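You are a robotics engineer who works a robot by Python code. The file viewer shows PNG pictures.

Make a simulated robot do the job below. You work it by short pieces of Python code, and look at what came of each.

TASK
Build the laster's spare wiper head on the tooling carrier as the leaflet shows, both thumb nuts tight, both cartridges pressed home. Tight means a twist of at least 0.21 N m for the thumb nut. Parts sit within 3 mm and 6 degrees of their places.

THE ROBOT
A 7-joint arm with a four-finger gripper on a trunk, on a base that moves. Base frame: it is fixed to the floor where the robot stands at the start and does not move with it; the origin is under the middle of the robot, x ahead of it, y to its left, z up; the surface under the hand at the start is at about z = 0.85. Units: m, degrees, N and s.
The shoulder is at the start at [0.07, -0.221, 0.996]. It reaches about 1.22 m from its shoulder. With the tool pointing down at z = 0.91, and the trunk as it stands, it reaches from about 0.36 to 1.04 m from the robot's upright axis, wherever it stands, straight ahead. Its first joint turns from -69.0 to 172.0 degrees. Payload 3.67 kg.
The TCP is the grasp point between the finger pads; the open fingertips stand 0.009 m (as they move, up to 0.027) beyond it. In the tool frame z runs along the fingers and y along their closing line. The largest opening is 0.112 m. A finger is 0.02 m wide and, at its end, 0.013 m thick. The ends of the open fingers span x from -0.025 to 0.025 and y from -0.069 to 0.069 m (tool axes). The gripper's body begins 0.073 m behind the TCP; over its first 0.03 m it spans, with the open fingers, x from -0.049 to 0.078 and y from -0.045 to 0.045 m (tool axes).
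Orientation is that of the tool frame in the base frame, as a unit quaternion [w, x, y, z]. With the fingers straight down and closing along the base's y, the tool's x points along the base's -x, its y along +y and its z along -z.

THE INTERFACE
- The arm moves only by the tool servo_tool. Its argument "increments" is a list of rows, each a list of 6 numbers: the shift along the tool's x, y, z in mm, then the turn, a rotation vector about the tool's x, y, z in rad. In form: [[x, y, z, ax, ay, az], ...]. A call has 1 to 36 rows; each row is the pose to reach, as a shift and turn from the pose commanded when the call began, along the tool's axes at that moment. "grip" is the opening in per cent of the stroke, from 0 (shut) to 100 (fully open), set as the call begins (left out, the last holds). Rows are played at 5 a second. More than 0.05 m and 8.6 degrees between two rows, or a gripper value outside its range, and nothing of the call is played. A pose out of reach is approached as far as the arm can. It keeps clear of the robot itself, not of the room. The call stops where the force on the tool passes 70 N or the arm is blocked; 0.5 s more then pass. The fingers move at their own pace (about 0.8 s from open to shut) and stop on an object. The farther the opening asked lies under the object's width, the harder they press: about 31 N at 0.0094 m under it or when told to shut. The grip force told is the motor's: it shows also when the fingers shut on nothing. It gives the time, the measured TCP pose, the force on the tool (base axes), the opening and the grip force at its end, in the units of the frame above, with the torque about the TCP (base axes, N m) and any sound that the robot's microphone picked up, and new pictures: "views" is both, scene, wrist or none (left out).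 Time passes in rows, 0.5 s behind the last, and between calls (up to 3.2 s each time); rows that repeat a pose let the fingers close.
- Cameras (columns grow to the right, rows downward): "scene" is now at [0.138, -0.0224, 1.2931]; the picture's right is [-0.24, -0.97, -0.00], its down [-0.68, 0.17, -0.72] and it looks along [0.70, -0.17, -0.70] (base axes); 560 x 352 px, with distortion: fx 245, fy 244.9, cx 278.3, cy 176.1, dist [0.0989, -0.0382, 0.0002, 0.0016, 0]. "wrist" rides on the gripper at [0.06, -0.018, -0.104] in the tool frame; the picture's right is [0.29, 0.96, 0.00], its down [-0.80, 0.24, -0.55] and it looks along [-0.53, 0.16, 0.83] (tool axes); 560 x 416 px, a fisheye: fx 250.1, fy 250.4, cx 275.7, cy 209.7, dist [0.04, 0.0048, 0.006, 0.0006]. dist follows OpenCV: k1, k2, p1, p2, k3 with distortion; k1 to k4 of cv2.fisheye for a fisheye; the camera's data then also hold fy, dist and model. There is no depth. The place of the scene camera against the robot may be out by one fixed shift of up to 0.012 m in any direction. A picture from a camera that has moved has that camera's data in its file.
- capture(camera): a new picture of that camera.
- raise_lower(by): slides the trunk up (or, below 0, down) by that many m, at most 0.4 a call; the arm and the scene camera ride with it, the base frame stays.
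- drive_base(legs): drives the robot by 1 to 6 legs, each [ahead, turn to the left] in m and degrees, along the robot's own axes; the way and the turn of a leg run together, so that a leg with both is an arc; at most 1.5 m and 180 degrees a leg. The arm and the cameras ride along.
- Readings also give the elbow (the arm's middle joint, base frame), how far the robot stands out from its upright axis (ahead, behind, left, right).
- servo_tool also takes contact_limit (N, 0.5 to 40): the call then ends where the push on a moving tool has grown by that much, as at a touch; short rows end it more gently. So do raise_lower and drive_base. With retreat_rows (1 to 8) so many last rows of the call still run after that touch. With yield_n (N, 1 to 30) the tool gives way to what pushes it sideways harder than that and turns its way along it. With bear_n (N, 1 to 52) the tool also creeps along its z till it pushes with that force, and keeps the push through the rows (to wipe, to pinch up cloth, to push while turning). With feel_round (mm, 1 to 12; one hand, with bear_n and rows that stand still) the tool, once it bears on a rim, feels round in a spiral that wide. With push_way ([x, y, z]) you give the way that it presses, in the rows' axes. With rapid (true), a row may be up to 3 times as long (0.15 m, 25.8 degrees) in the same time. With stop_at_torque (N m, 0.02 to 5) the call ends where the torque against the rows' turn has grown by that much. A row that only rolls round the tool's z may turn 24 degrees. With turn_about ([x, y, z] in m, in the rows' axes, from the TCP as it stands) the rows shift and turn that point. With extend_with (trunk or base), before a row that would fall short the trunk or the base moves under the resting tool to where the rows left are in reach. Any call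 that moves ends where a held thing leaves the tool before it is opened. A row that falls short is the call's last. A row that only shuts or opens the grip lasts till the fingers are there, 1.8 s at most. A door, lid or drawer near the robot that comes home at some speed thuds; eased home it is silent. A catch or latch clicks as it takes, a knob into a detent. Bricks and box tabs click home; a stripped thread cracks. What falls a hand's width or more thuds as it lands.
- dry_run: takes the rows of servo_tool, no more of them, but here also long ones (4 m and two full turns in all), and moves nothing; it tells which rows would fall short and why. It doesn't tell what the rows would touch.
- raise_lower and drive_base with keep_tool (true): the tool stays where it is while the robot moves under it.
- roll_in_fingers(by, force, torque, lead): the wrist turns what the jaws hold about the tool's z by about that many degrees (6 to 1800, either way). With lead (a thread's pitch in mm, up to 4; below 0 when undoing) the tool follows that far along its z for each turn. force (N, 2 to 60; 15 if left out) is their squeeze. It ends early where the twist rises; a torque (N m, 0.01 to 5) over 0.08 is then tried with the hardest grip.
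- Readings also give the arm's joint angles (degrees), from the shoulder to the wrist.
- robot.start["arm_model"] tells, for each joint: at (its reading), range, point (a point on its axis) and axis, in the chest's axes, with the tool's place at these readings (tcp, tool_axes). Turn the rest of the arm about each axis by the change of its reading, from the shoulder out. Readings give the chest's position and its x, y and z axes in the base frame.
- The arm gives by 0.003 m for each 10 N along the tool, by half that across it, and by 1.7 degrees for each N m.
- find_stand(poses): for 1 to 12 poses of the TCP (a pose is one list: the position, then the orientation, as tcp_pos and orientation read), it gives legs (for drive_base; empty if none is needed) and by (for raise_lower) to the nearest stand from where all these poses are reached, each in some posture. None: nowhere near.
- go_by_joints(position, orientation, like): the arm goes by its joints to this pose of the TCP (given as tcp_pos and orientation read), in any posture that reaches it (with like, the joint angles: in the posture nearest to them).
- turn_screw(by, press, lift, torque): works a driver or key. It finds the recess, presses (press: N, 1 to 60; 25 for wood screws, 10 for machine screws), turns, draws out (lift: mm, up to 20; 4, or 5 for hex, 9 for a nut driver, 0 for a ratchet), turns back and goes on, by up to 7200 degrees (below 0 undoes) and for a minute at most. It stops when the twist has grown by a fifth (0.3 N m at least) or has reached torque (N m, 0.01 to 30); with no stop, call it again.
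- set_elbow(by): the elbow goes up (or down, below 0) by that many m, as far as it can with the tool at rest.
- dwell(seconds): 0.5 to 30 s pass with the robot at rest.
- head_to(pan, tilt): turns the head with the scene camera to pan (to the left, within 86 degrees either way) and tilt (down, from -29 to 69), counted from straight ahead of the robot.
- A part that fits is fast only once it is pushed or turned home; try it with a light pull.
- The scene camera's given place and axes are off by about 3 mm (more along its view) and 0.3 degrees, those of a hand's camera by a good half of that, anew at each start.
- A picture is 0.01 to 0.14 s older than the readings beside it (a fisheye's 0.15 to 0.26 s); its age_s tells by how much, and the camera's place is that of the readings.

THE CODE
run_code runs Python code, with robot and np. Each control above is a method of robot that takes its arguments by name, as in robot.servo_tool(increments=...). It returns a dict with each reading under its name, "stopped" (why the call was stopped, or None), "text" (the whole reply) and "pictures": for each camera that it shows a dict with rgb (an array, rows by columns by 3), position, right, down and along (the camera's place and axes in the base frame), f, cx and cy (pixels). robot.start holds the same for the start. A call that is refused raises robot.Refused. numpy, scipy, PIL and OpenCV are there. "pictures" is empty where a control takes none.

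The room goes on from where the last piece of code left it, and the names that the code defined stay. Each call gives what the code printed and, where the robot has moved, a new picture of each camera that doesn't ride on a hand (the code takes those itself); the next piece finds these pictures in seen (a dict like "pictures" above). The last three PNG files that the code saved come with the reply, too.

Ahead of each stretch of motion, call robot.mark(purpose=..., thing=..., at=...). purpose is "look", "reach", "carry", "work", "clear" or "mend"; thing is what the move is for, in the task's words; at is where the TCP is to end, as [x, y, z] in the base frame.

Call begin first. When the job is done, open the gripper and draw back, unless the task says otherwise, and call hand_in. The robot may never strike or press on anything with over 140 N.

Request:
begin()

```text
The code runs in /workdir/runs/start0.
time: 0.0
tcp_pos: [0.5927, -0.435, 1.1945]
orientation: [0.0, 0.0, 1.0, -0.001]
ft_force: [0.1, 0.2, 0.0]
torque: [-0.03, 0.0, 0.01]
grip_width: 0.112
grip_force: 0.2
joint angles: [169.6, -7.1, -31.9, 99.6, 11.9, -75.5, -33.7]
elbow: [0.1932, -0.1765, 1.5036]
trunk travel left (down, up): [-0.444, 0.396]
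robot x, y, heading: [0.0013, -0.0023, -0.2]
stands out: [0.653, 0.28, 0.3, 0.512]
chest position: [0.0001, 0.0005, 0.9958]
chest axes: [[1.0, 0.0, -0.0001], [0.0, 1.0, 0.0003], [0.0001, -0.0003, 1.0]]
head pan, tilt: [-14.0, 44.2]
at 0 s; pictures: scene
```

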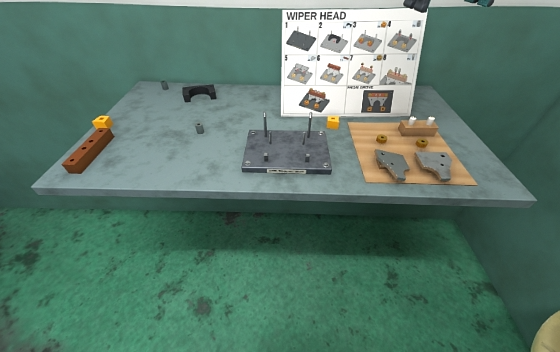

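```python
import numpy as np, cv2
from PIL import Image
print(robot.start.keys())
print(robot.start['text'])
print(robot.start['arm_model'])
s=robot.capture(camera='scene'); w=robot.capture(camera='wrist')
print(s['text']); print(w['text'])
S=s['pictures']['scene']; W=w['pictures']['wrist']
print({k:v for k,v in S.items() if k!='rgb'});print({k:v for k,v in W.items() if k!='rgb'})
def up(img,box,k,name):
    x0,y0,x1,y1=box
    im=Image.fromarray(np.asarray(img).astype(np.uint8)[y0:y1,x0:x1]).resize(((x1-x0)*k,(y1-y0)*k),Image.LANCZOS); im.save(name)
up(S['rgb'],(270,0,440,125),7,'a.png')
up(S['rgb'],(20,60,540,220),3,'b.png')
up(W['rgb'],(0,0,560,416),2,'c.png')
```

```text
dict_keys(['stopped', 'text', 'time', 'tcp_pos', 'orientation', 'ft_force', 'torque', 'grip_width', 'grip_force', 'joint angles', 'elbow', 'trunk travel left (down, up)', 'robot x, y, heading', 'stands out', 'chest position', 'chest axes', 'head pan, tilt', 'pictures', 'arm_model'])
time: 0.0
tcp_pos: [0.5927, -0.435, 1.1945]
orientation: [0.0, 0.0, 1.0, -0.001]
ft_force: [0.1, 0.2, 0.0]
torque: [-0.03, 0.0, 0.01]
grip_width: 0.112
grip_force: 0.2
joint angles: [169.6, -7.1, -31.9, 99.6, 11.9, -75.5, -33.7]
elbow: [0.1932, -0.1765, 1.5036]
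trunk travel left (down, up): [-0.444, 0.396]
robot x, y, heading: [0.0013, -0.0023, -0.2]
stands out: [0.653, 0.28, 0.3, 0.512]
chest position: [0.0001, 0.0005, 0.9958]
chest axes: [[1.0, 0.0, -0.0001], [0.0, 1.0, 0.0003], [0.0001, -0.0003, 1.0]]
head pan, tilt: [-14.0, 44.2]
{'at': [169.6, -7.09, -31.88, 99.57, 11.86, -75.46, -33.73], 'range': [[-66.0, 170.0], [-23.0, 147.0], [-147.0, 147.0], [2.0, 144.0], [-164.0, 164.0], [-115.0, 115.0], [-172.0, 172.0]], 'point': [[0.0699, -0.1358, 0.0001], [0.0699, -0.2212, 0.0002], [0.0978, -0.2018, 0.1524], [0.194, -0.1759, 0.5044], [0.3293, -0.2572, 0.5007], [0.5922, -0.4326, 0.4192], [0.5922, -0.4327, 0.3642]], 'axis': [[0.0, -1.0, 0.0003], [0.9836, -0.0001, -0.1805], [0.1791, 0.1238, 0.976], [0.5006, 0.8426, -0.1988], [0.8054, -0.5375, -0.2499], [-0.5551, -0.8318, -0.0003], [0.0011, -0.0004, -1.0]], 'slides': [False, False, False, False, False, False, False], 'tcp': [0.5924, -0.4327, 0.1977], 'tool_axes': [[-1.0, -0.0002, -0.0011], [-0.0002, 1.0, -0.0004], [0.0011, -0.0004, -1.0]]}
taken
taken
{'position': array([ 0.138 , -0.0224,  1.2931]), 'right': array([-2.424e-01, -9.702e-01, -3.000e-04]), 'down': array([-0.6767,  0.1693, -0.7165]), 'along': array([ 0.6952, -0.1735, -0.6976]), 'f': 245.0, 'cx': 278.3, 'cy': 176.1, 'fy': 244.9, 'dist': array([ 0.0989, -0.0382,  0.0002,  0.0016,  0.    ]), 'model': 'radial', 'age_s': 0.04}
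{'position': array([ 0.5309, -0.4526,  1.2965]), 'right': array([-2.904e-01,  9.570e-01, -1.000e-04]), 'down': array([0.7964, 0.2417, 0.5544]), 'along': array([ 0.5305,  0.1609, -0.8323]), 'f': 250.1, 'cx': 275.7, 'cy': 209.7, 'fy': 250.4, 'dist': array([0.04  , 0.0048, 0.006 , 0.0006]), 'model': 'fisheye', 'age_s': 0.227}
at 0 s; pictures: a.png, b.png, c.png
```

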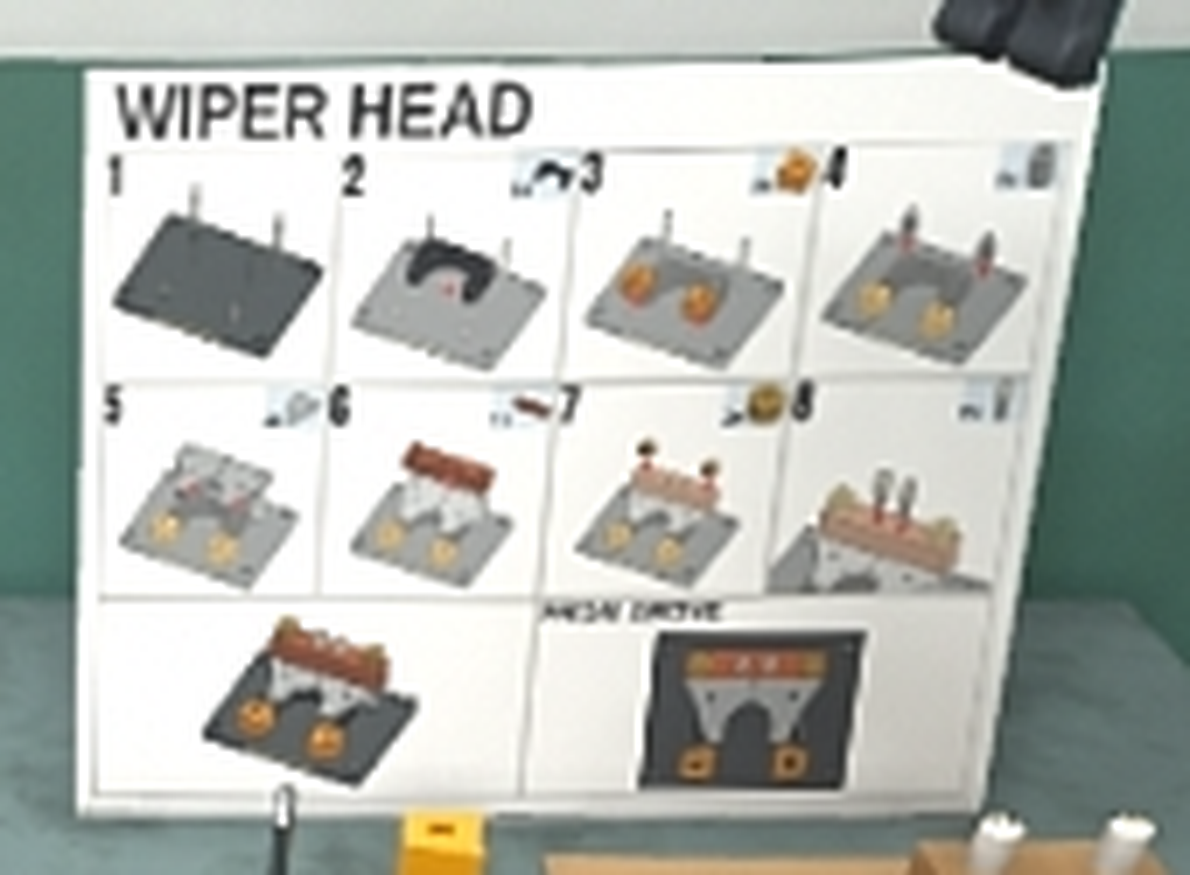

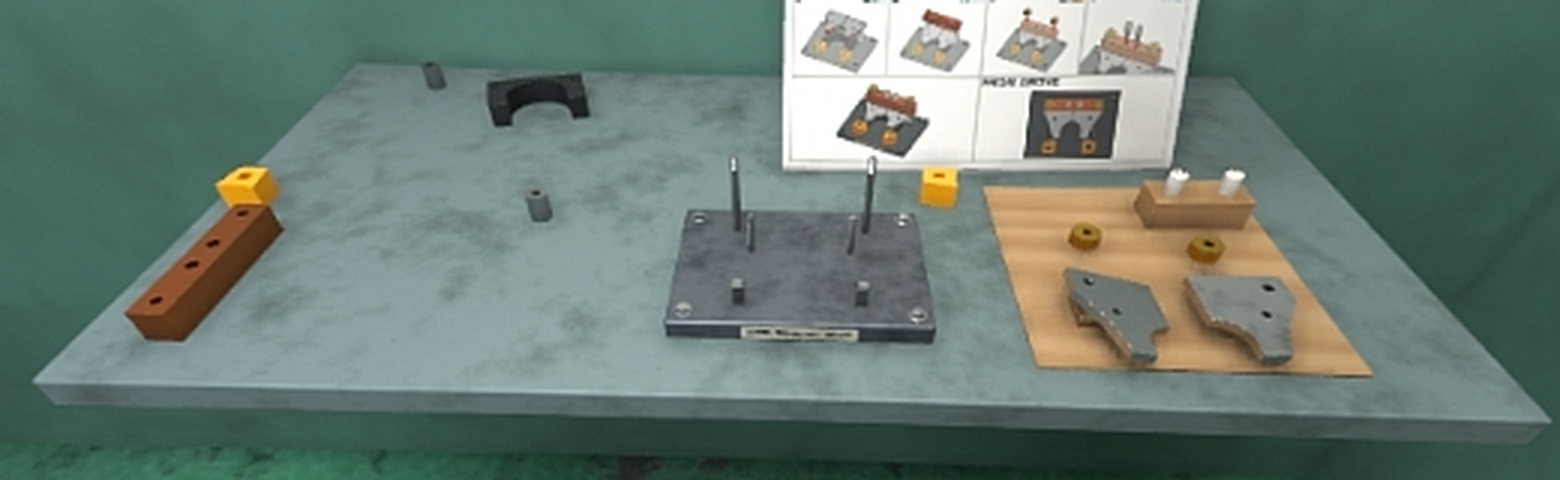

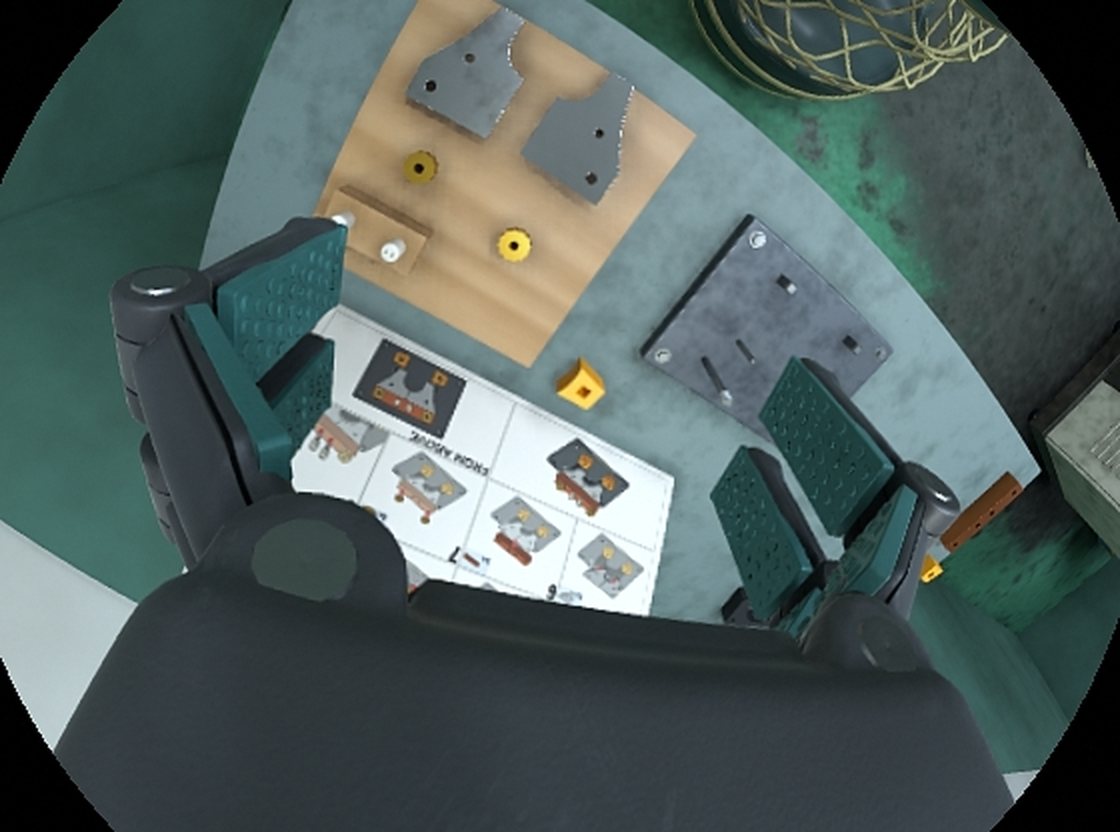

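```python
from scipy.spatial.transform import Rotation as Rot
from PIL import ImageDraw
def camR(c): return np.array([c['right'],c['down'],c['along']])
def K(c): return np.array([[c['f'],0,c['cx']],[0,c.get('fy',c['f']),c['cy']],[0,0,1.]])
def proj(c,P):
    P=np.atleast_2d(np.asarray(P,float)); X=(P-c['position'])@camR(c).T
    d=np.asarray(c['dist'],float)
    if c['model']=='fisheye':
        r=np.hypot(X[:,0],X[:,1]); th=np.arctan2(r,X[:,2]); td=th*(1+d[0]*th**2+d[1]*th**4+d[2]*th**6+d[3]*th**8)
        s=td/np.maximum(r,1e-12); x=X[:,0]*s; y=X[:,1]*s
    else:
        a=X[:,0]/X[:,2]; b=X[:,1]/X[:,2]; r2=a*a+b*b; k=1+d[0]*r2+d[1]*r2**2+d[4]*r2**3
        x=a*k+2*d[2]*a*b+d[3]*(r2+2*a*a); y=b*k+d[2]*(r2+2*b*b)+2*d[3]*a*b
        bad=(r2>2.2)|(X[:,2]<=0); x[bad]=1e3
    return np.c_[x*c['f']+c['cx'],y*c['fy']+c['cy']]
def ray(c,uv):
    uv=np.atleast_2d(np.asarray(uv,float)); d=np.asarray(c['dist'],float)
    if c['model']=='fisheye':
        x=(uv[:,0]-c['cx'])/c['f']; y=(uv[:,1]-c['cy'])/c['fy']; td=np.hypot(x,y); th=td.copy()
        for i in range(20):
            f=th*(1+d[0]*th**2+d[1]*th**4+d[2]*th**6+d[3]*th**8)-td
            th-=f/(1+3*d[0]*th**2+5*d[1]*th**4+7*d[2]*th**6+9*d[3]*th**8)
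        s=np.sin(th)/np.maximum(td,1e-12); v=np.c_[x*s,y*s,np.cos(th)]
    else:
        n=cv2.undistortPointsIter(uv.reshape(-1,1,2),K(c),d,None,None,(3,100,1e-9)).reshape(-1,2); v=np.c_[n,np.ones(len(n))]
    v=v@camR(c); return v/np.linalg.norm(v,axis=1)[:,None]
def onz(c,uv,z):
    v=ray(c,uv); t=(z-c['position'][2])/v[:,2]; return (c['position']+v*t[:,None]).squeeze()
def tri(obs):
    A=np.zeros((3,3));b=np.zeros(3)
    for c,uv in obs:
        v=ray(c,uv)[0]; M=np.eye(3)-np.outer(v,v); A+=M; b+=M@c['position']
    p=np.linalg.solve(A,b); return p,[ (proj(c,p)[0]-np.array(uv)).round(1) for c,uv in obs]
def plane_img(c,o,ex,ey,w,h,res,rgb=None):
    u,v=np.meshgrid(np.arange(w),np.arange(h)); P=np.asarray(o)+res*(u.reshape(-1,1)*np.asarray(ex)+v.reshape(-1,1)*np.asarray(ey))
    m=proj(c,P).reshape(h,w,2).astype(np.float32)
    return cv2.remap(np.asarray(c['rgb'] if rgb is None else rgb).astype(np.uint8),m[...,0],m[...,1],cv2.INTER_CUBIC)
def ortho(c,x0,x1,y0,y1,z,res,name=None,grid=0.05):
    # up = +x, right = -y
    w=int(round((y1-y0)/res));h=int(round((x1-x0)/res))
    im=Image.fromarray(plane_img(c,[x1,y1,z],[0,-1,0],[-1,0,0],w,h,res)); d=ImageDraw.Draw(im,'RGBA')
    if grid:
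        for x in np.arange(np.ceil(x0/grid)*grid,x1,grid):
            v=(x1-x)/res; d.line([(0,v),(w,v)],fill=(255,0,0,70)); d.text((2,v),'%.3f'%x,fill=(255,255,0))
        for y in np.arange(np.ceil(y0/grid)*grid,y1,grid):
            u=(y1-y)/res; d.line([(u,0),(u,h)],fill=(255,0,0,70)); d.text((u+2,2),'%.3f'%y,fill=(255,255,0))
    if name: im.save(name)
    return im
def grab(cam,n=6):
    ps=[robot.capture(camera=cam)['pictures'][cam] for i in range(n)]
    c=dict(ps[-1]); c['rgb']=np.mean([p['rgb'].astype(float) for p in ps],0).round().astype(np.uint8); return c
S0=grab('scene',10); W0=grab('wrist',10)
ortho(S0,0.3,1.1,-0.75,0.55,0.85,0.001,'a.png')
ortho(W0,0.3,0.85,-0.7,0.0,0.85,0.0006,'b.png')
up(S0['rgb'],(275,5,430,120),9,'c.png')
```

```text
at 0 s; pictures: a.png, b.png, c.png
```

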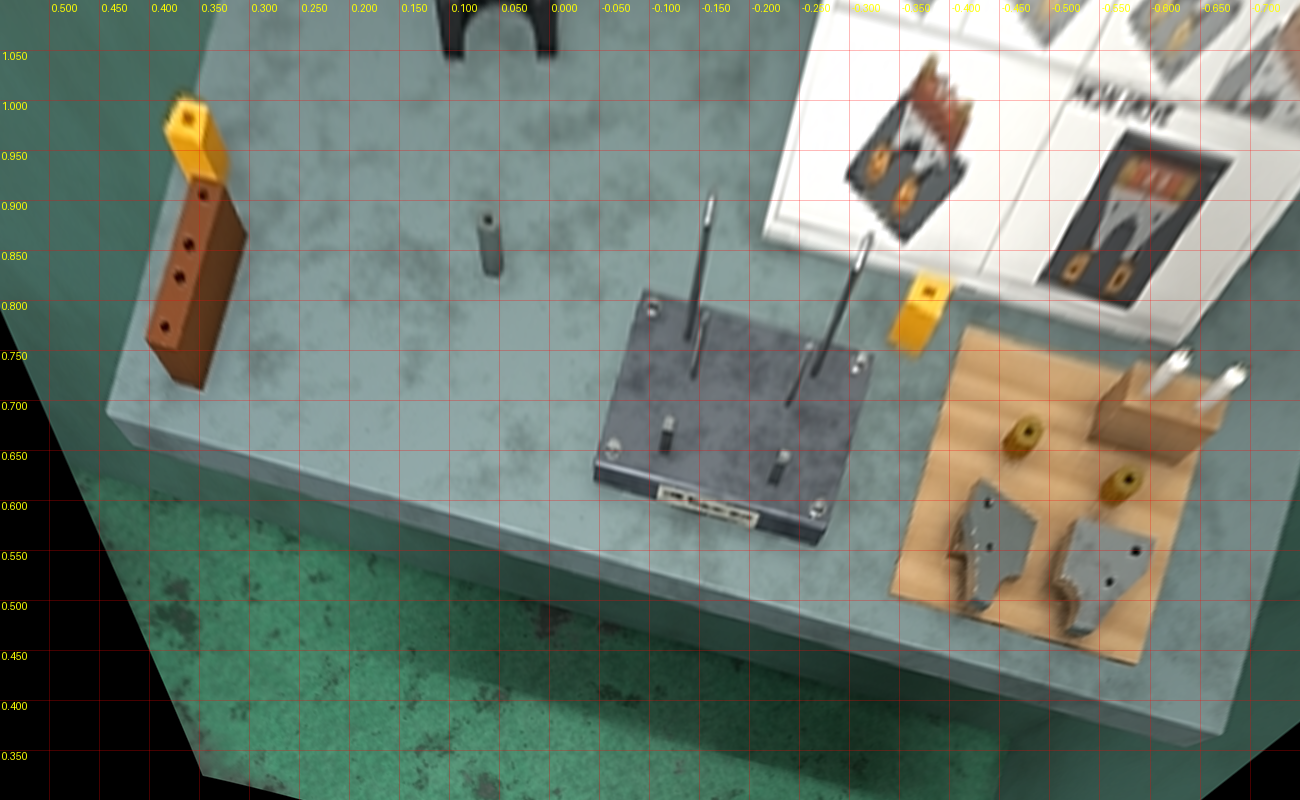

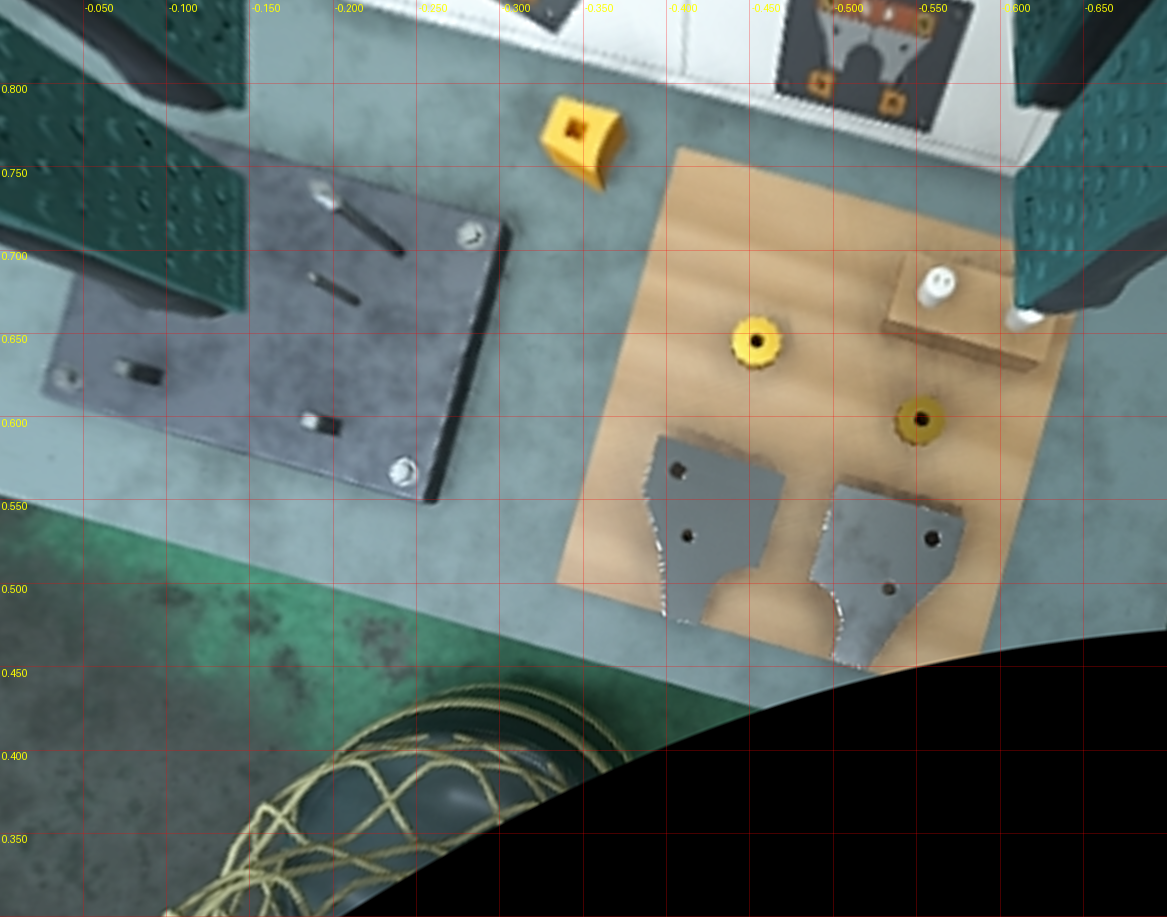

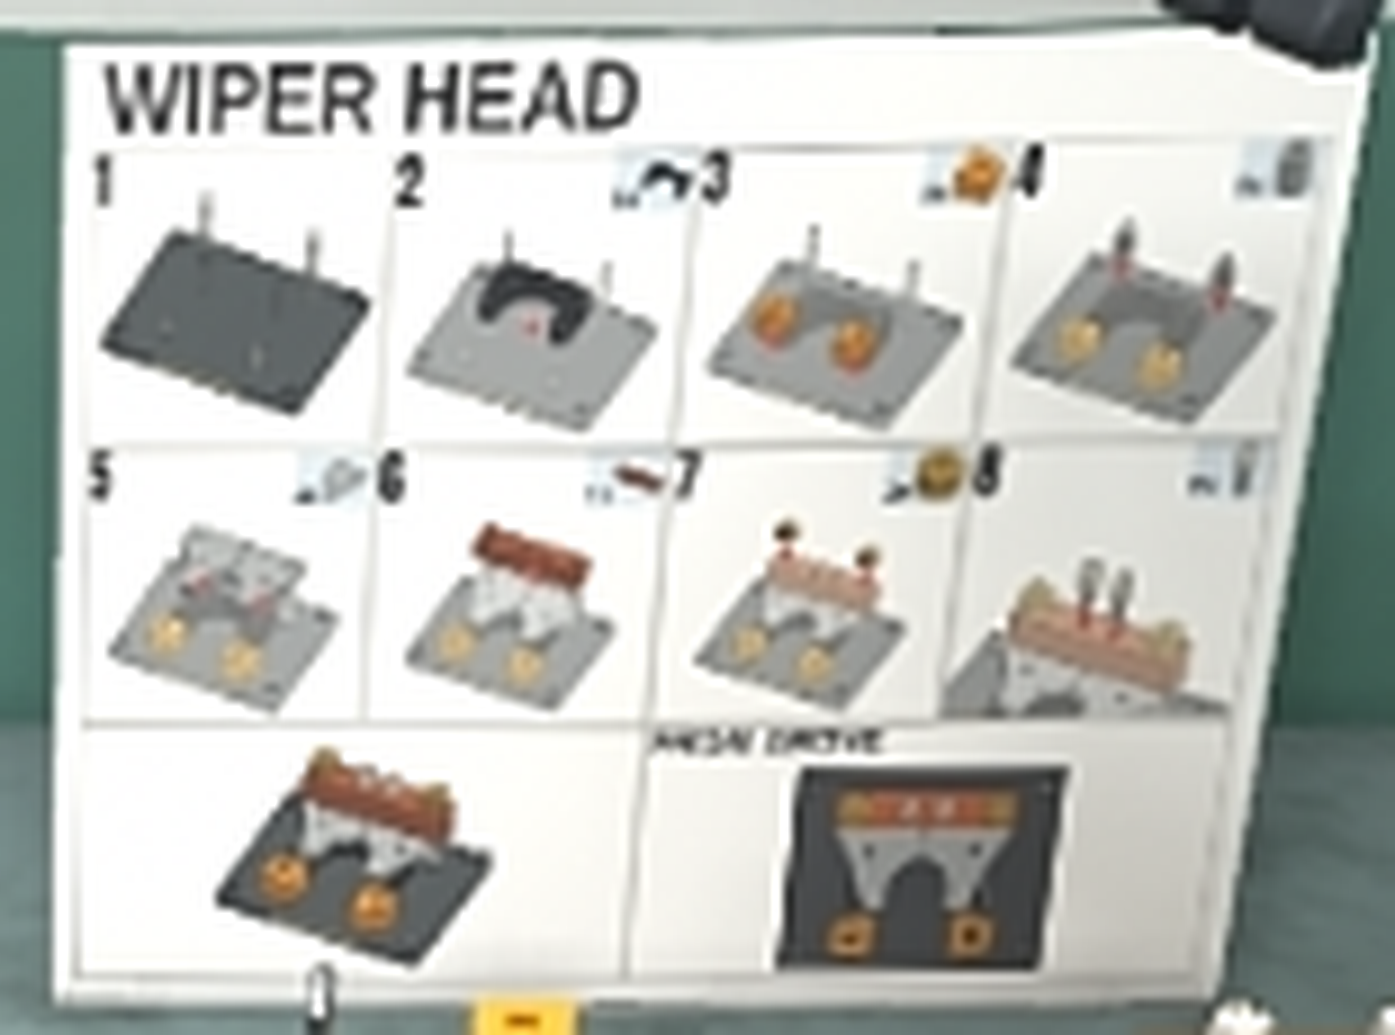

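```python
from scipy.optimize import least_squares
np.set_printoptions(precision=4,suppress=True,linewidth=150)
cs=np.array([[275+55/9,5+1003/9],[275+1220/9,5+997/9],[275+1376/9,5+25/9],[275+65/9,5+45/9]])-0.5
def lf(p):
    o=np.array([p[0],p[1],0.85]); ex=np.array([np.sin(p[2]),-np.cos(p[2]),0]); n=np.array([np.cos(p[2]),np.sin(p[2]),0]); ey=n*np.sin(p[3])+np.array([0,0,1])*np.cos(p[3])
    return o,ex,ey,np.array([o,o+ex*p[4],o+ex*p[4]+ey*p[5],o+ey*p[5]])
r=least_squares(lambda p:(proj(S0,lf(p)[3])-cs).ravel(),[0.86,-0.21,-0.28,0.2,0.42,0.3]);print(r.x,np.degrees(r.x[2:4]),r.fun)
LP=r.x;o,ex,ey,cor=lf(LP);print(cor)
Image.fromarray(plane_img(W0,cor[3]-0.02*ex,ex,-ey,1400,1150,0.00033)).save('a.png')
for n,uv,z in [('spacer far',(164.5,88.5),.85),('spacer near',(200,132),.85),('band L',(187,101.5),.85),('band R',(213,99.5),.85),('padL',(103,127),.85),('bar',(74,173),.85),('tableFL',(31,187),.85),('tableFR',(537,200),.85),('tableBL',(140,81),.85),('tableBR',(431,86),.85)]:
    print(n,onz(S0,uv,z))
up(S0['rgb'],(55,70,235,180),8,'b.png')
up(S0['rgb'],(235,100,485,190),6,'c.png')
```

```text
[ 0.8664 -0.2123 -0.2596  0.5249  0.4323  0.309 ] [-14.874   30.0719] [-0.0277 -0.0936  0.0007  0.0909 -0.0057 -0.219   0.025   0.2199]
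[[ 0.8664 -0.2123  0.85  ]
 [ 0.7554 -0.6301  0.85  ]
 [ 0.905  -0.6699  1.1174]
 [ 1.016  -0.252   1.1174]]
spacer far [1.1679 0.1824 0.85  ]
spacer near [0.8318 0.0578 0.85  ]
band L [1.0423 0.0978 0.85  ]
band R [1.0378 0.005  0.85  ]
padL [0.9252 0.3447 0.85  ]
bar [0.7153 0.3634 0.85  ]
tableFL [0.6856 0.4422 0.85  ]
tableFR [ 0.3661 -0.6722  0.85  ]
tableBL [1.2571 0.2808 0.85  ]
tableBR [ 0.9252 -0.8338  0.85  ]
at 0 s; pictures: a.png, b.png, c.png
```

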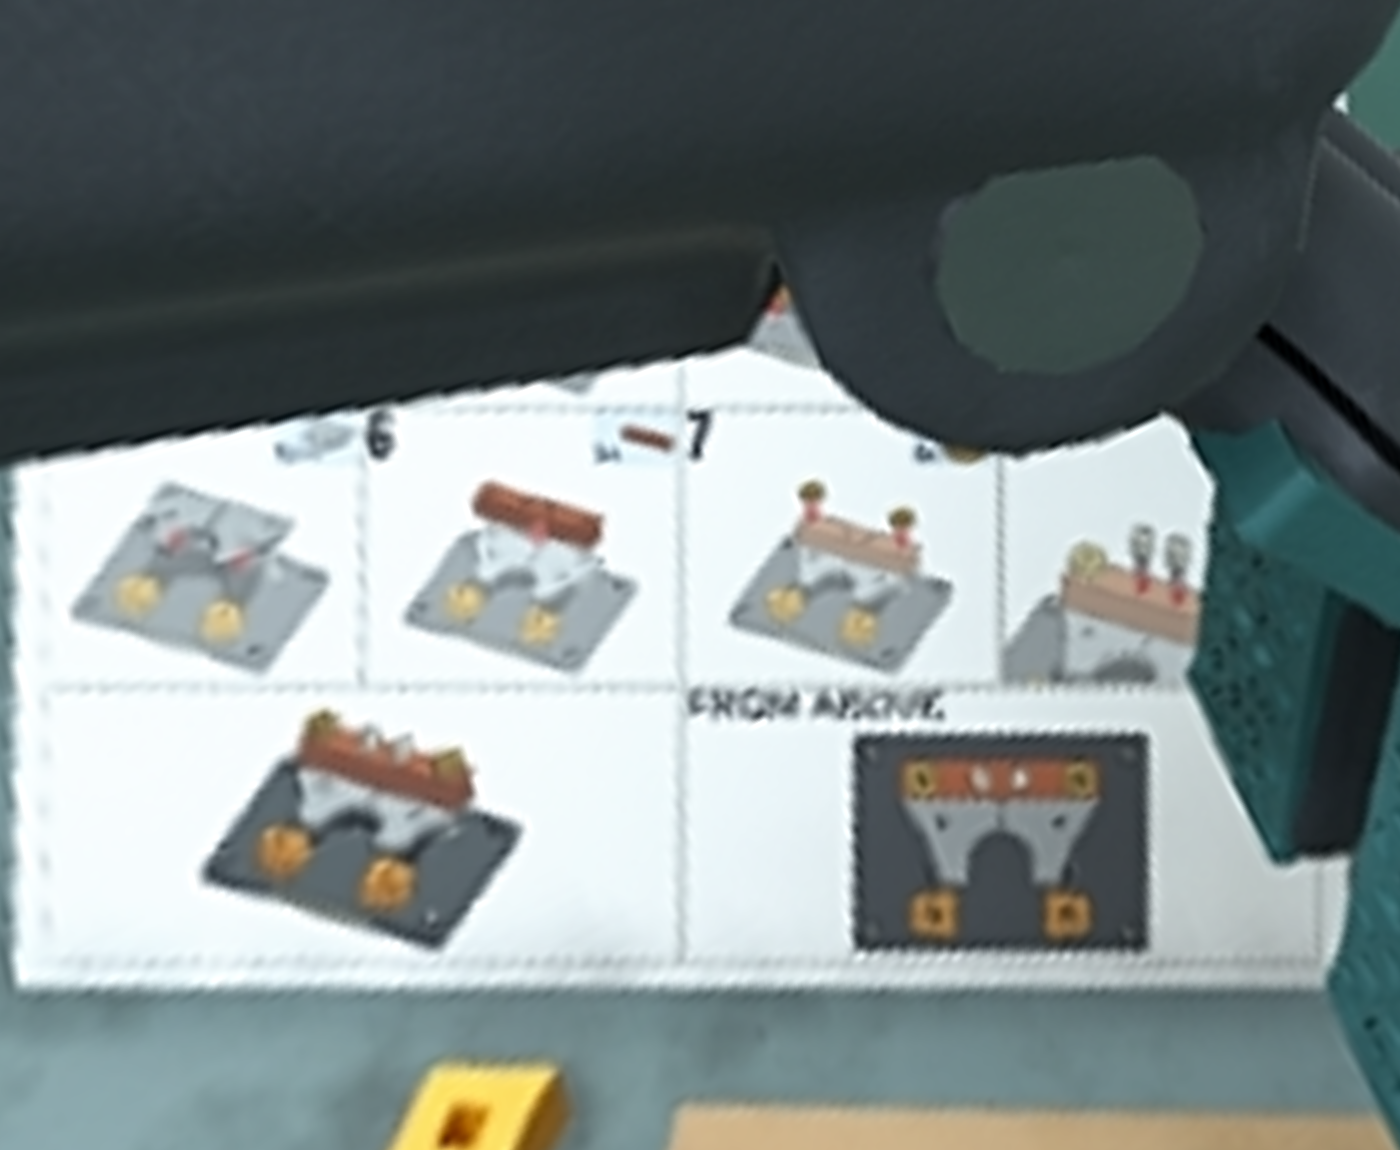

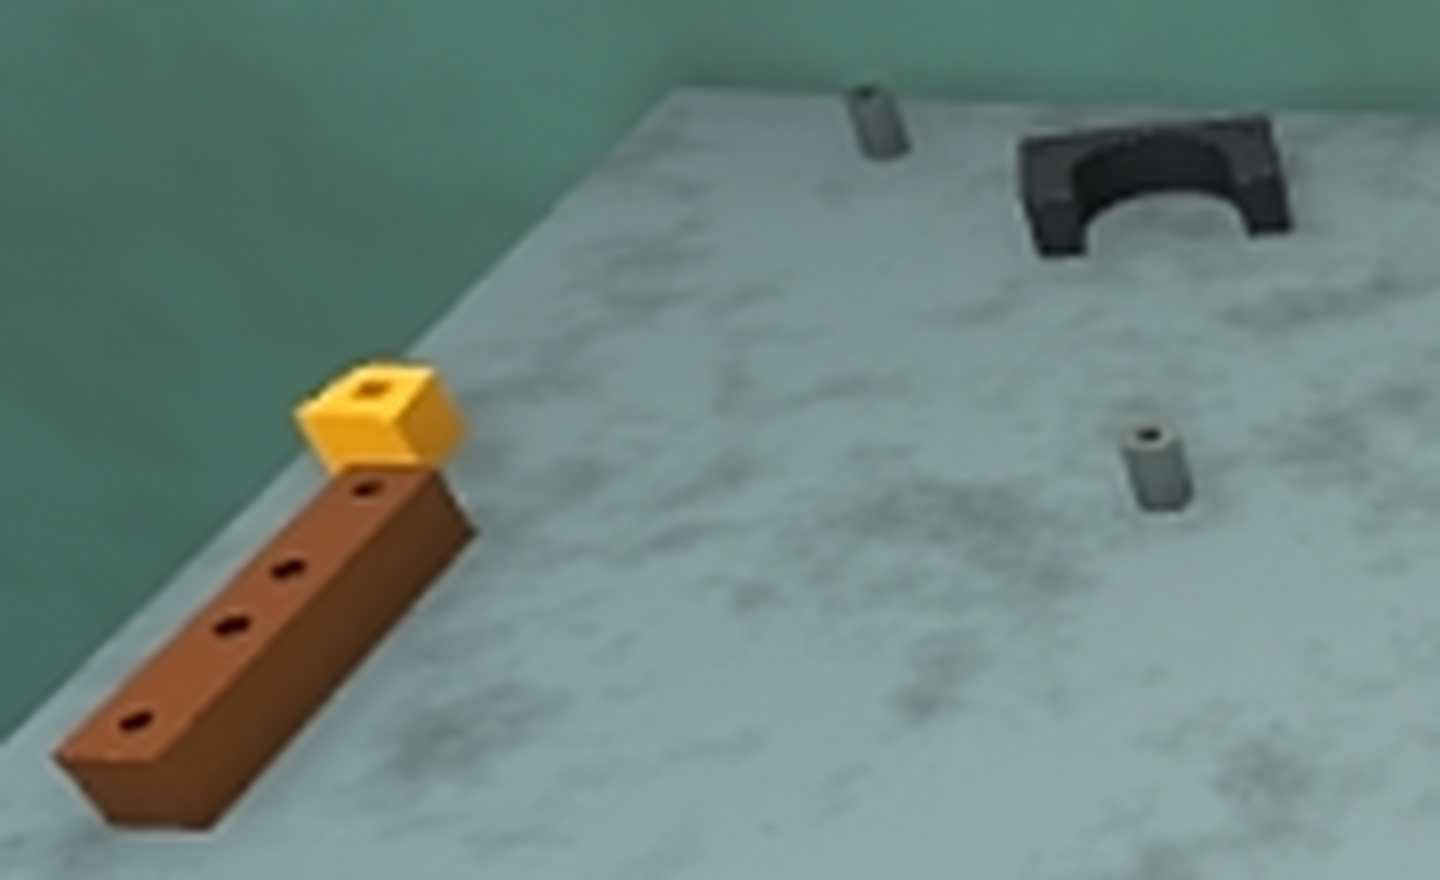

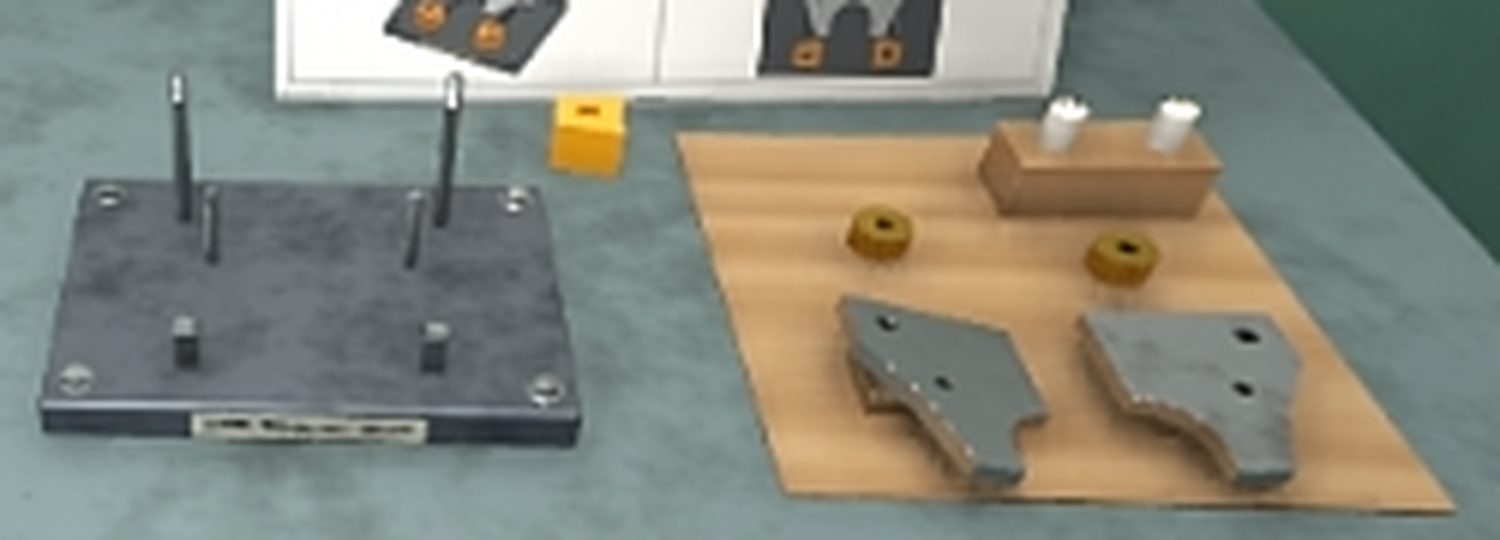

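```python
def Rtool(yaw,tilt=None):
    R=Rot.from_euler('z',yaw,degrees=True).as_matrix()@np.diag([-1.,1,-1])
    if tilt is not None: R=Rot.from_rotvec(tilt,degrees=True).as_matrix()@R
    return R
def quat(R):
    q=Rot.from_matrix(R).as_quat(); return [q[3],q[0],q[1],q[2]]
def q2R(q): return Rot.from_quat([q[1],q[2],q[3],q[0]]).as_matrix()
poses={'band':([1.095,.05,.875],88),'band_c':([.72,-.18,.89],74),'padL':([.925,.345,.87],0),'padR':([.755,-.36,.87],-16),'peg':([.6,-.205,.89],-16),'spF':([1.168,.182,.87],15),'stud':([.70,-.245,1.0],-16),'plR':([.5,-.53,.88],-16),'plL':([.53,-.43,.88],-16),'bar':([.795,.34,.87],-16),'cart':([.66,-.6,.92],-16)}
print(robot.find_stand(poses=[list(p)+quat(Rtool(y)) for p,y in poses.values()])['text'])
AM=robot.start['arm_model']
a0=np.array(AM['at']);PT=np.array(AM['point']);AX=np.array(AM['axis']);AX/=np.linalg.norm(AX,axis=1)[:,None];RG=np.array(AM['range'])
def fk(q):
    R=np.eye(3);t=np.zeros(3);pts=[]
    for i in range(7):
        pts.append(R@PT[i]+t)
        Ri=Rot.from_rotvec(AX[i]*np.radians(q[i]-a0[i])).as_matrix(); ti=PT[i]-Ri@PT[i]
        t=R@ti+t;R=R@Ri
    return R@np.array(AM['tcp'])+t,R@np.array(AM['tool_axes']).T,np.array(pts)
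for e in [2,20,40,90,120,135,144]:
    q=a0.copy();q[3]=e;p=fk(q)[2];print(e,np.linalg.norm(p[5]-p[1]))
for uv in [(520,215),(540,260),(555,185),(420,45),(350,10),(500,20)]: print(uv,onz(W0,uv,0.0))
print(onz(S0,(535,345),0),onz(S0,(535,345),0.45),onz(S0,(430,208),0),onz(S0,(520,335),0),onz(S0,(5,209),0))
```

```text
legs: [[0.0, 45.0], [0.4243, 0.0], [0.0, -45.0]]
by: 0.0
2 1.0010347203602197
20 0.9974565080003264
40 0.9647461469927765
90 0.7593417276934739
120 0.5644255636258345
135 0.4518045954898365
144 0.3805263517876364
(520, 215) [0.7839 1.8807 0.    ]
(540, 260) [1.1325 2.9969 0.    ]
(555, 185) [0.3798 2.1073 0.    ]
(420, 45) [0.17   0.2127 0.    ]
(350, 10) [ 0.1709 -0.1948  0.    ]
(500, 20) [-0.2417  0.6373  0.    ]
[ 0.1609 -1.1528  0.    ] [ 0.1529 -0.7594  0.45  ] [ 0.9009 -1.2249  0.    ] [ 0.2067 -1.1243  0.    ] [1.5578 1.4069 0.    ]
at 0 s; pictures: scene
```

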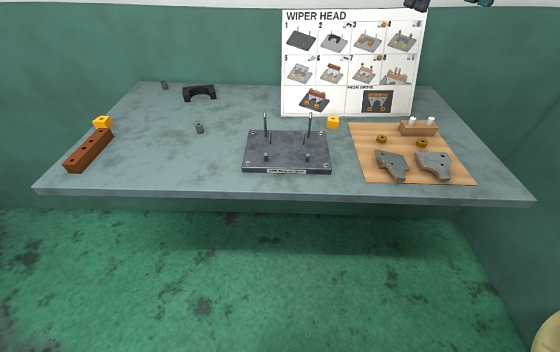

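```python
from scipy.spatial.transform import Slerp
ST=dict(robot.start); LOG=[]
def upd(r,show=True):
    global ST
    if 'tcp_pos' in r: ST=r
    LOG.append({k:v for k,v in r.items() if k!='pictures'})
    if show:
        keep=[l for l in r['text'].split('\n') if not l.startswith(('chest','stands','head','trunk','orientation'))]
        R=q2R(ST['orientation']); print(' | '.join(keep),'| yaw %.2f zaxis'%yawof(R),R[:,2])
    return r
def yawof(R): return np.degrees(np.arctan2(-R[1,0]-R[0,1],-R[0,0]+R[1,1]))
def cur(): return np.array(ST['tcp_pos'],float),q2R(ST['orientation'])
def rows_for(poses):
    p0,R0=cur(); return [list(R0.T@(np.asarray(p)-p0)*1000)+list(Rot.from_matrix(R0.T@R).as_rotvec()) for p,R in poses]
def plan(wps,v=0.044,w=7.6,blend=0.04,acc=0.34):
    p0,R0=cur(); P=[p0]+[np.asarray(p,float) for p,R in wps]; Rs=[R0]
    for p,R in wps: Rs.append(Rs[-1] if R is None else R)
    n=len(P)-1
    L=np.array([max(np.linalg.norm(P[i+1]-P[i])/v,np.degrees(Rot.from_matrix(Rs[i].T@Rs[i+1]).magnitude())/w,1e-3) for i in range(n)]); T=np.r_[0,np.cumsum(L)]
    sl=Slerp(T,Rot.from_matrix(Rs)); P=np.array(P)
    lin=lambda t:np.array([np.interp(t,T,P[:,k]) for k in range(3)])
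    def pos(t):
        for i in range(1,n):
            b=min(blend/v,L[i-1]/2,L[i]/2)
            if abs(t-T[i])<b:
                s=(t-T[i]+b)/(2*b); return (1-s)**2*lin(T[i]-b)+2*s*(1-s)*P[i]+s*s*lin(T[i]+b)
        return lin(t)
    N=1
    while True:
        sp=np.minimum(1,np.minimum(np.arange(1,N+1),np.arange(N,0,-1))*acc)
        if sp.sum()>=T[-1]: break
        N+=1
    ts=np.minimum(np.cumsum(sp)/sp.sum()*T[-1],T[-1])
    return [(pos(t),sl(t).as_matrix()) for t in ts]
def go(wps,v=0.044,w=7.6,blend=0.04,dry=False,show=True,hold=0,**kw):
    ps=plan(wps,v,w,blend); ps+= [ps[-1]]*hold
    if dry:
        print(len(ps),robot.dry_run(increments=rows_for(ps[::-1][::int(np.ceil(len(ps)/36))][::-1]))['text']); return
    assert len(ps)<=36,len(ps)
    return upd(robot.servo_tool(increments=rows_for(ps),**kw),show)
PICS={}
def wshot(name,n=4):
    c=grab('wrist',n); c['tcp'],c['R']=cur(); c['grip']=ST['grip_width']; PICS[name]=c; return c
PICS['W0']=W0; W0['tcp'],W0['R']=cur(); PICS['S0']=S0
CAMT=W0['R'].T@(W0['position']-W0['tcp']);print(CAMT)
nrm=np.cross(ex,ey); ctr=o+ex*0.225+ey*0.135
Rl=Rtool(-30); ax=np.array([np.sin(np.radians(-15)),-np.cos(np.radians(-15)),0]); Rl=Rot.from_rotvec(ax*38,degrees=True).as_matrix()@Rl
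camp=ctr+nrm*0.185; pl=camp-Rl@CAMT
print(nrm,camp,pl,Rl[:,2],[ round(float((pl+Rl@np.array([a,b,c])-o)@nrm),3) for a,b,c in [(-.025,-.069,.01),(-.025,.069,.01),(.025,.069,.01),(-.05,.045,-.073)]])
go([(pl,Rl)],dry=True)
```

```text
[ 0.0618 -0.0178 -0.102 ]
[-0.8364  0.2221  0.5011] [ 0.7192 -0.406   1.0595] [ 0.8291 -0.4342  1.0188] [ 0.5947 -0.1593 -0.788 ] [0.055, 0.041, 0.059, 0.112]
9 every row is in reach
at 0 s; pictures: scene
```

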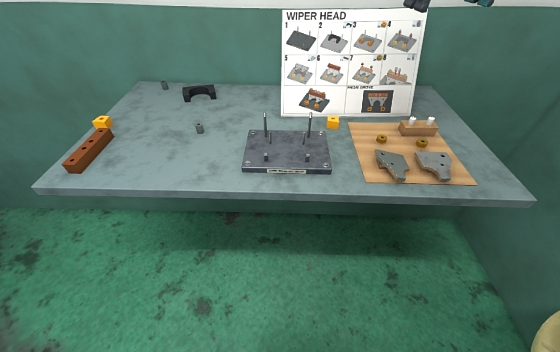

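```python
camp=ctr+nrm*0.2; pl=camp-Rl@CAMT
robot.mark(purpose='look',thing='leaflet',at=list(pl))
go([(pl,Rl)])
c=wshot('leaf',8)
up(np.rot90(c['rgb'],2),(0,0,560,416),2,'a.png')
Image.fromarray(plane_img(c,cor[3]-0.02*ex,ex,-ey,1600,1150,0.00029)).save('b.png')
```

```text
time: 2.4 | tcp_pos: [0.8163, -0.4286, 1.0241] | ft_force: [0.4, 0.1, 0.2] | torque: [-0.01, -0.02, -0.04] | grip_width: 0.112 | grip_force: 0.1 | joint angles: [155.1, -2.7, -22.2, 104.6, 40.6, -18.3, -20.4] | elbow: [0.3203, -0.2107, 1.4558] | joints allow a turn about the tool's z of: [80.0, -240.0] | robot x, y, heading: [0.0013, -0.0023, -0.2] | yaw -30.04 zaxis [ 0.5939 -0.1594 -0.7886]
at 2 s; pictures: scene, a.png, b.png
```

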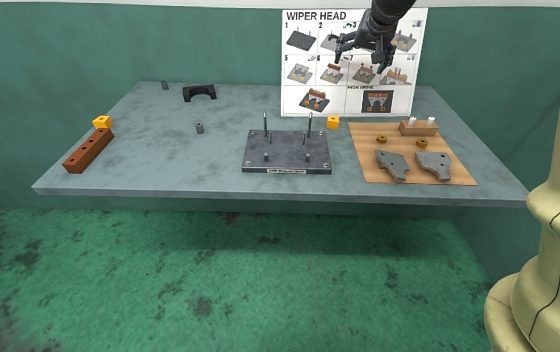

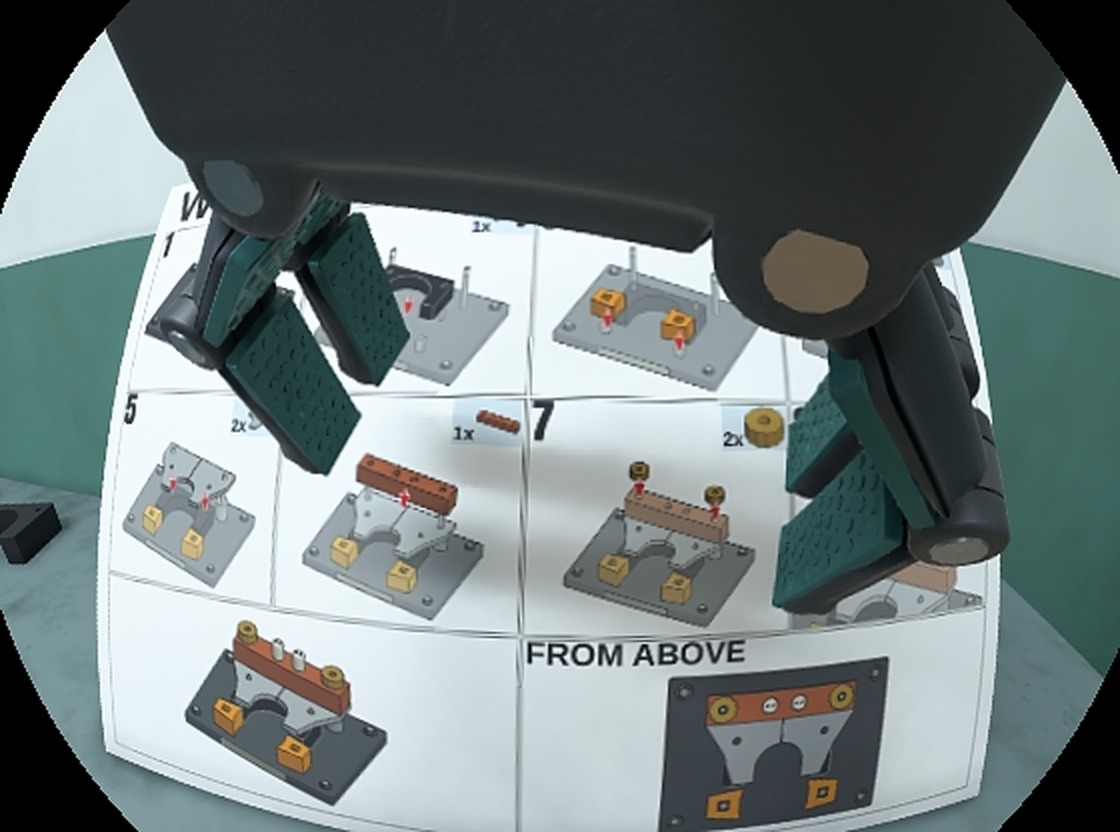

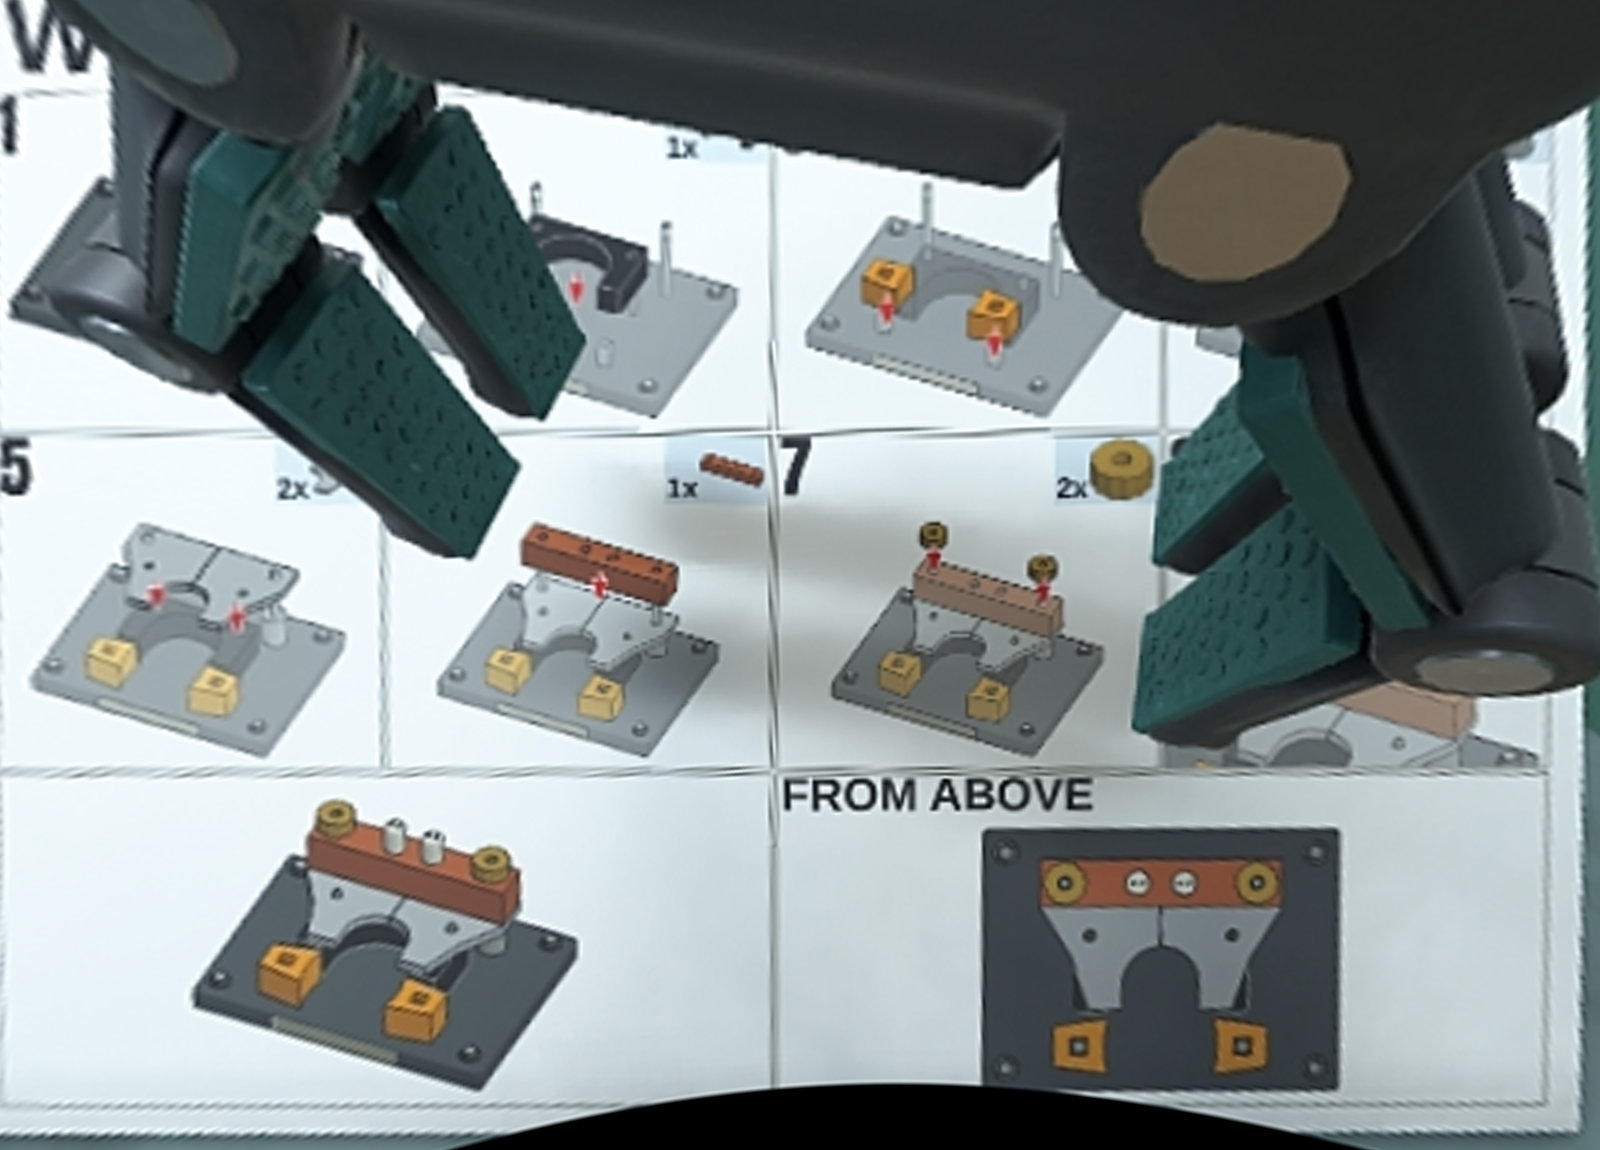

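```python
def leafcrop(x0,y0,x1,y1,k,name):
    Image.fromarray(plane_img(PICS['leaf'],cor[3]-0.02*ex+0.00029*(x0*ex-y0*ey),ex,-ey,int((x1-x0)*k),int((y1-y0)*k),0.00029/k)).save(name)
leafcrop(960,810,1360,1100,3.2,'a.png');leafcrop(180,780,600,1100,3.2,'b.png');leafcrop(480,160,1140,430,2.4,'c.png')
```

```text
at 2 s; pictures: a.png, b.png, c.png
```

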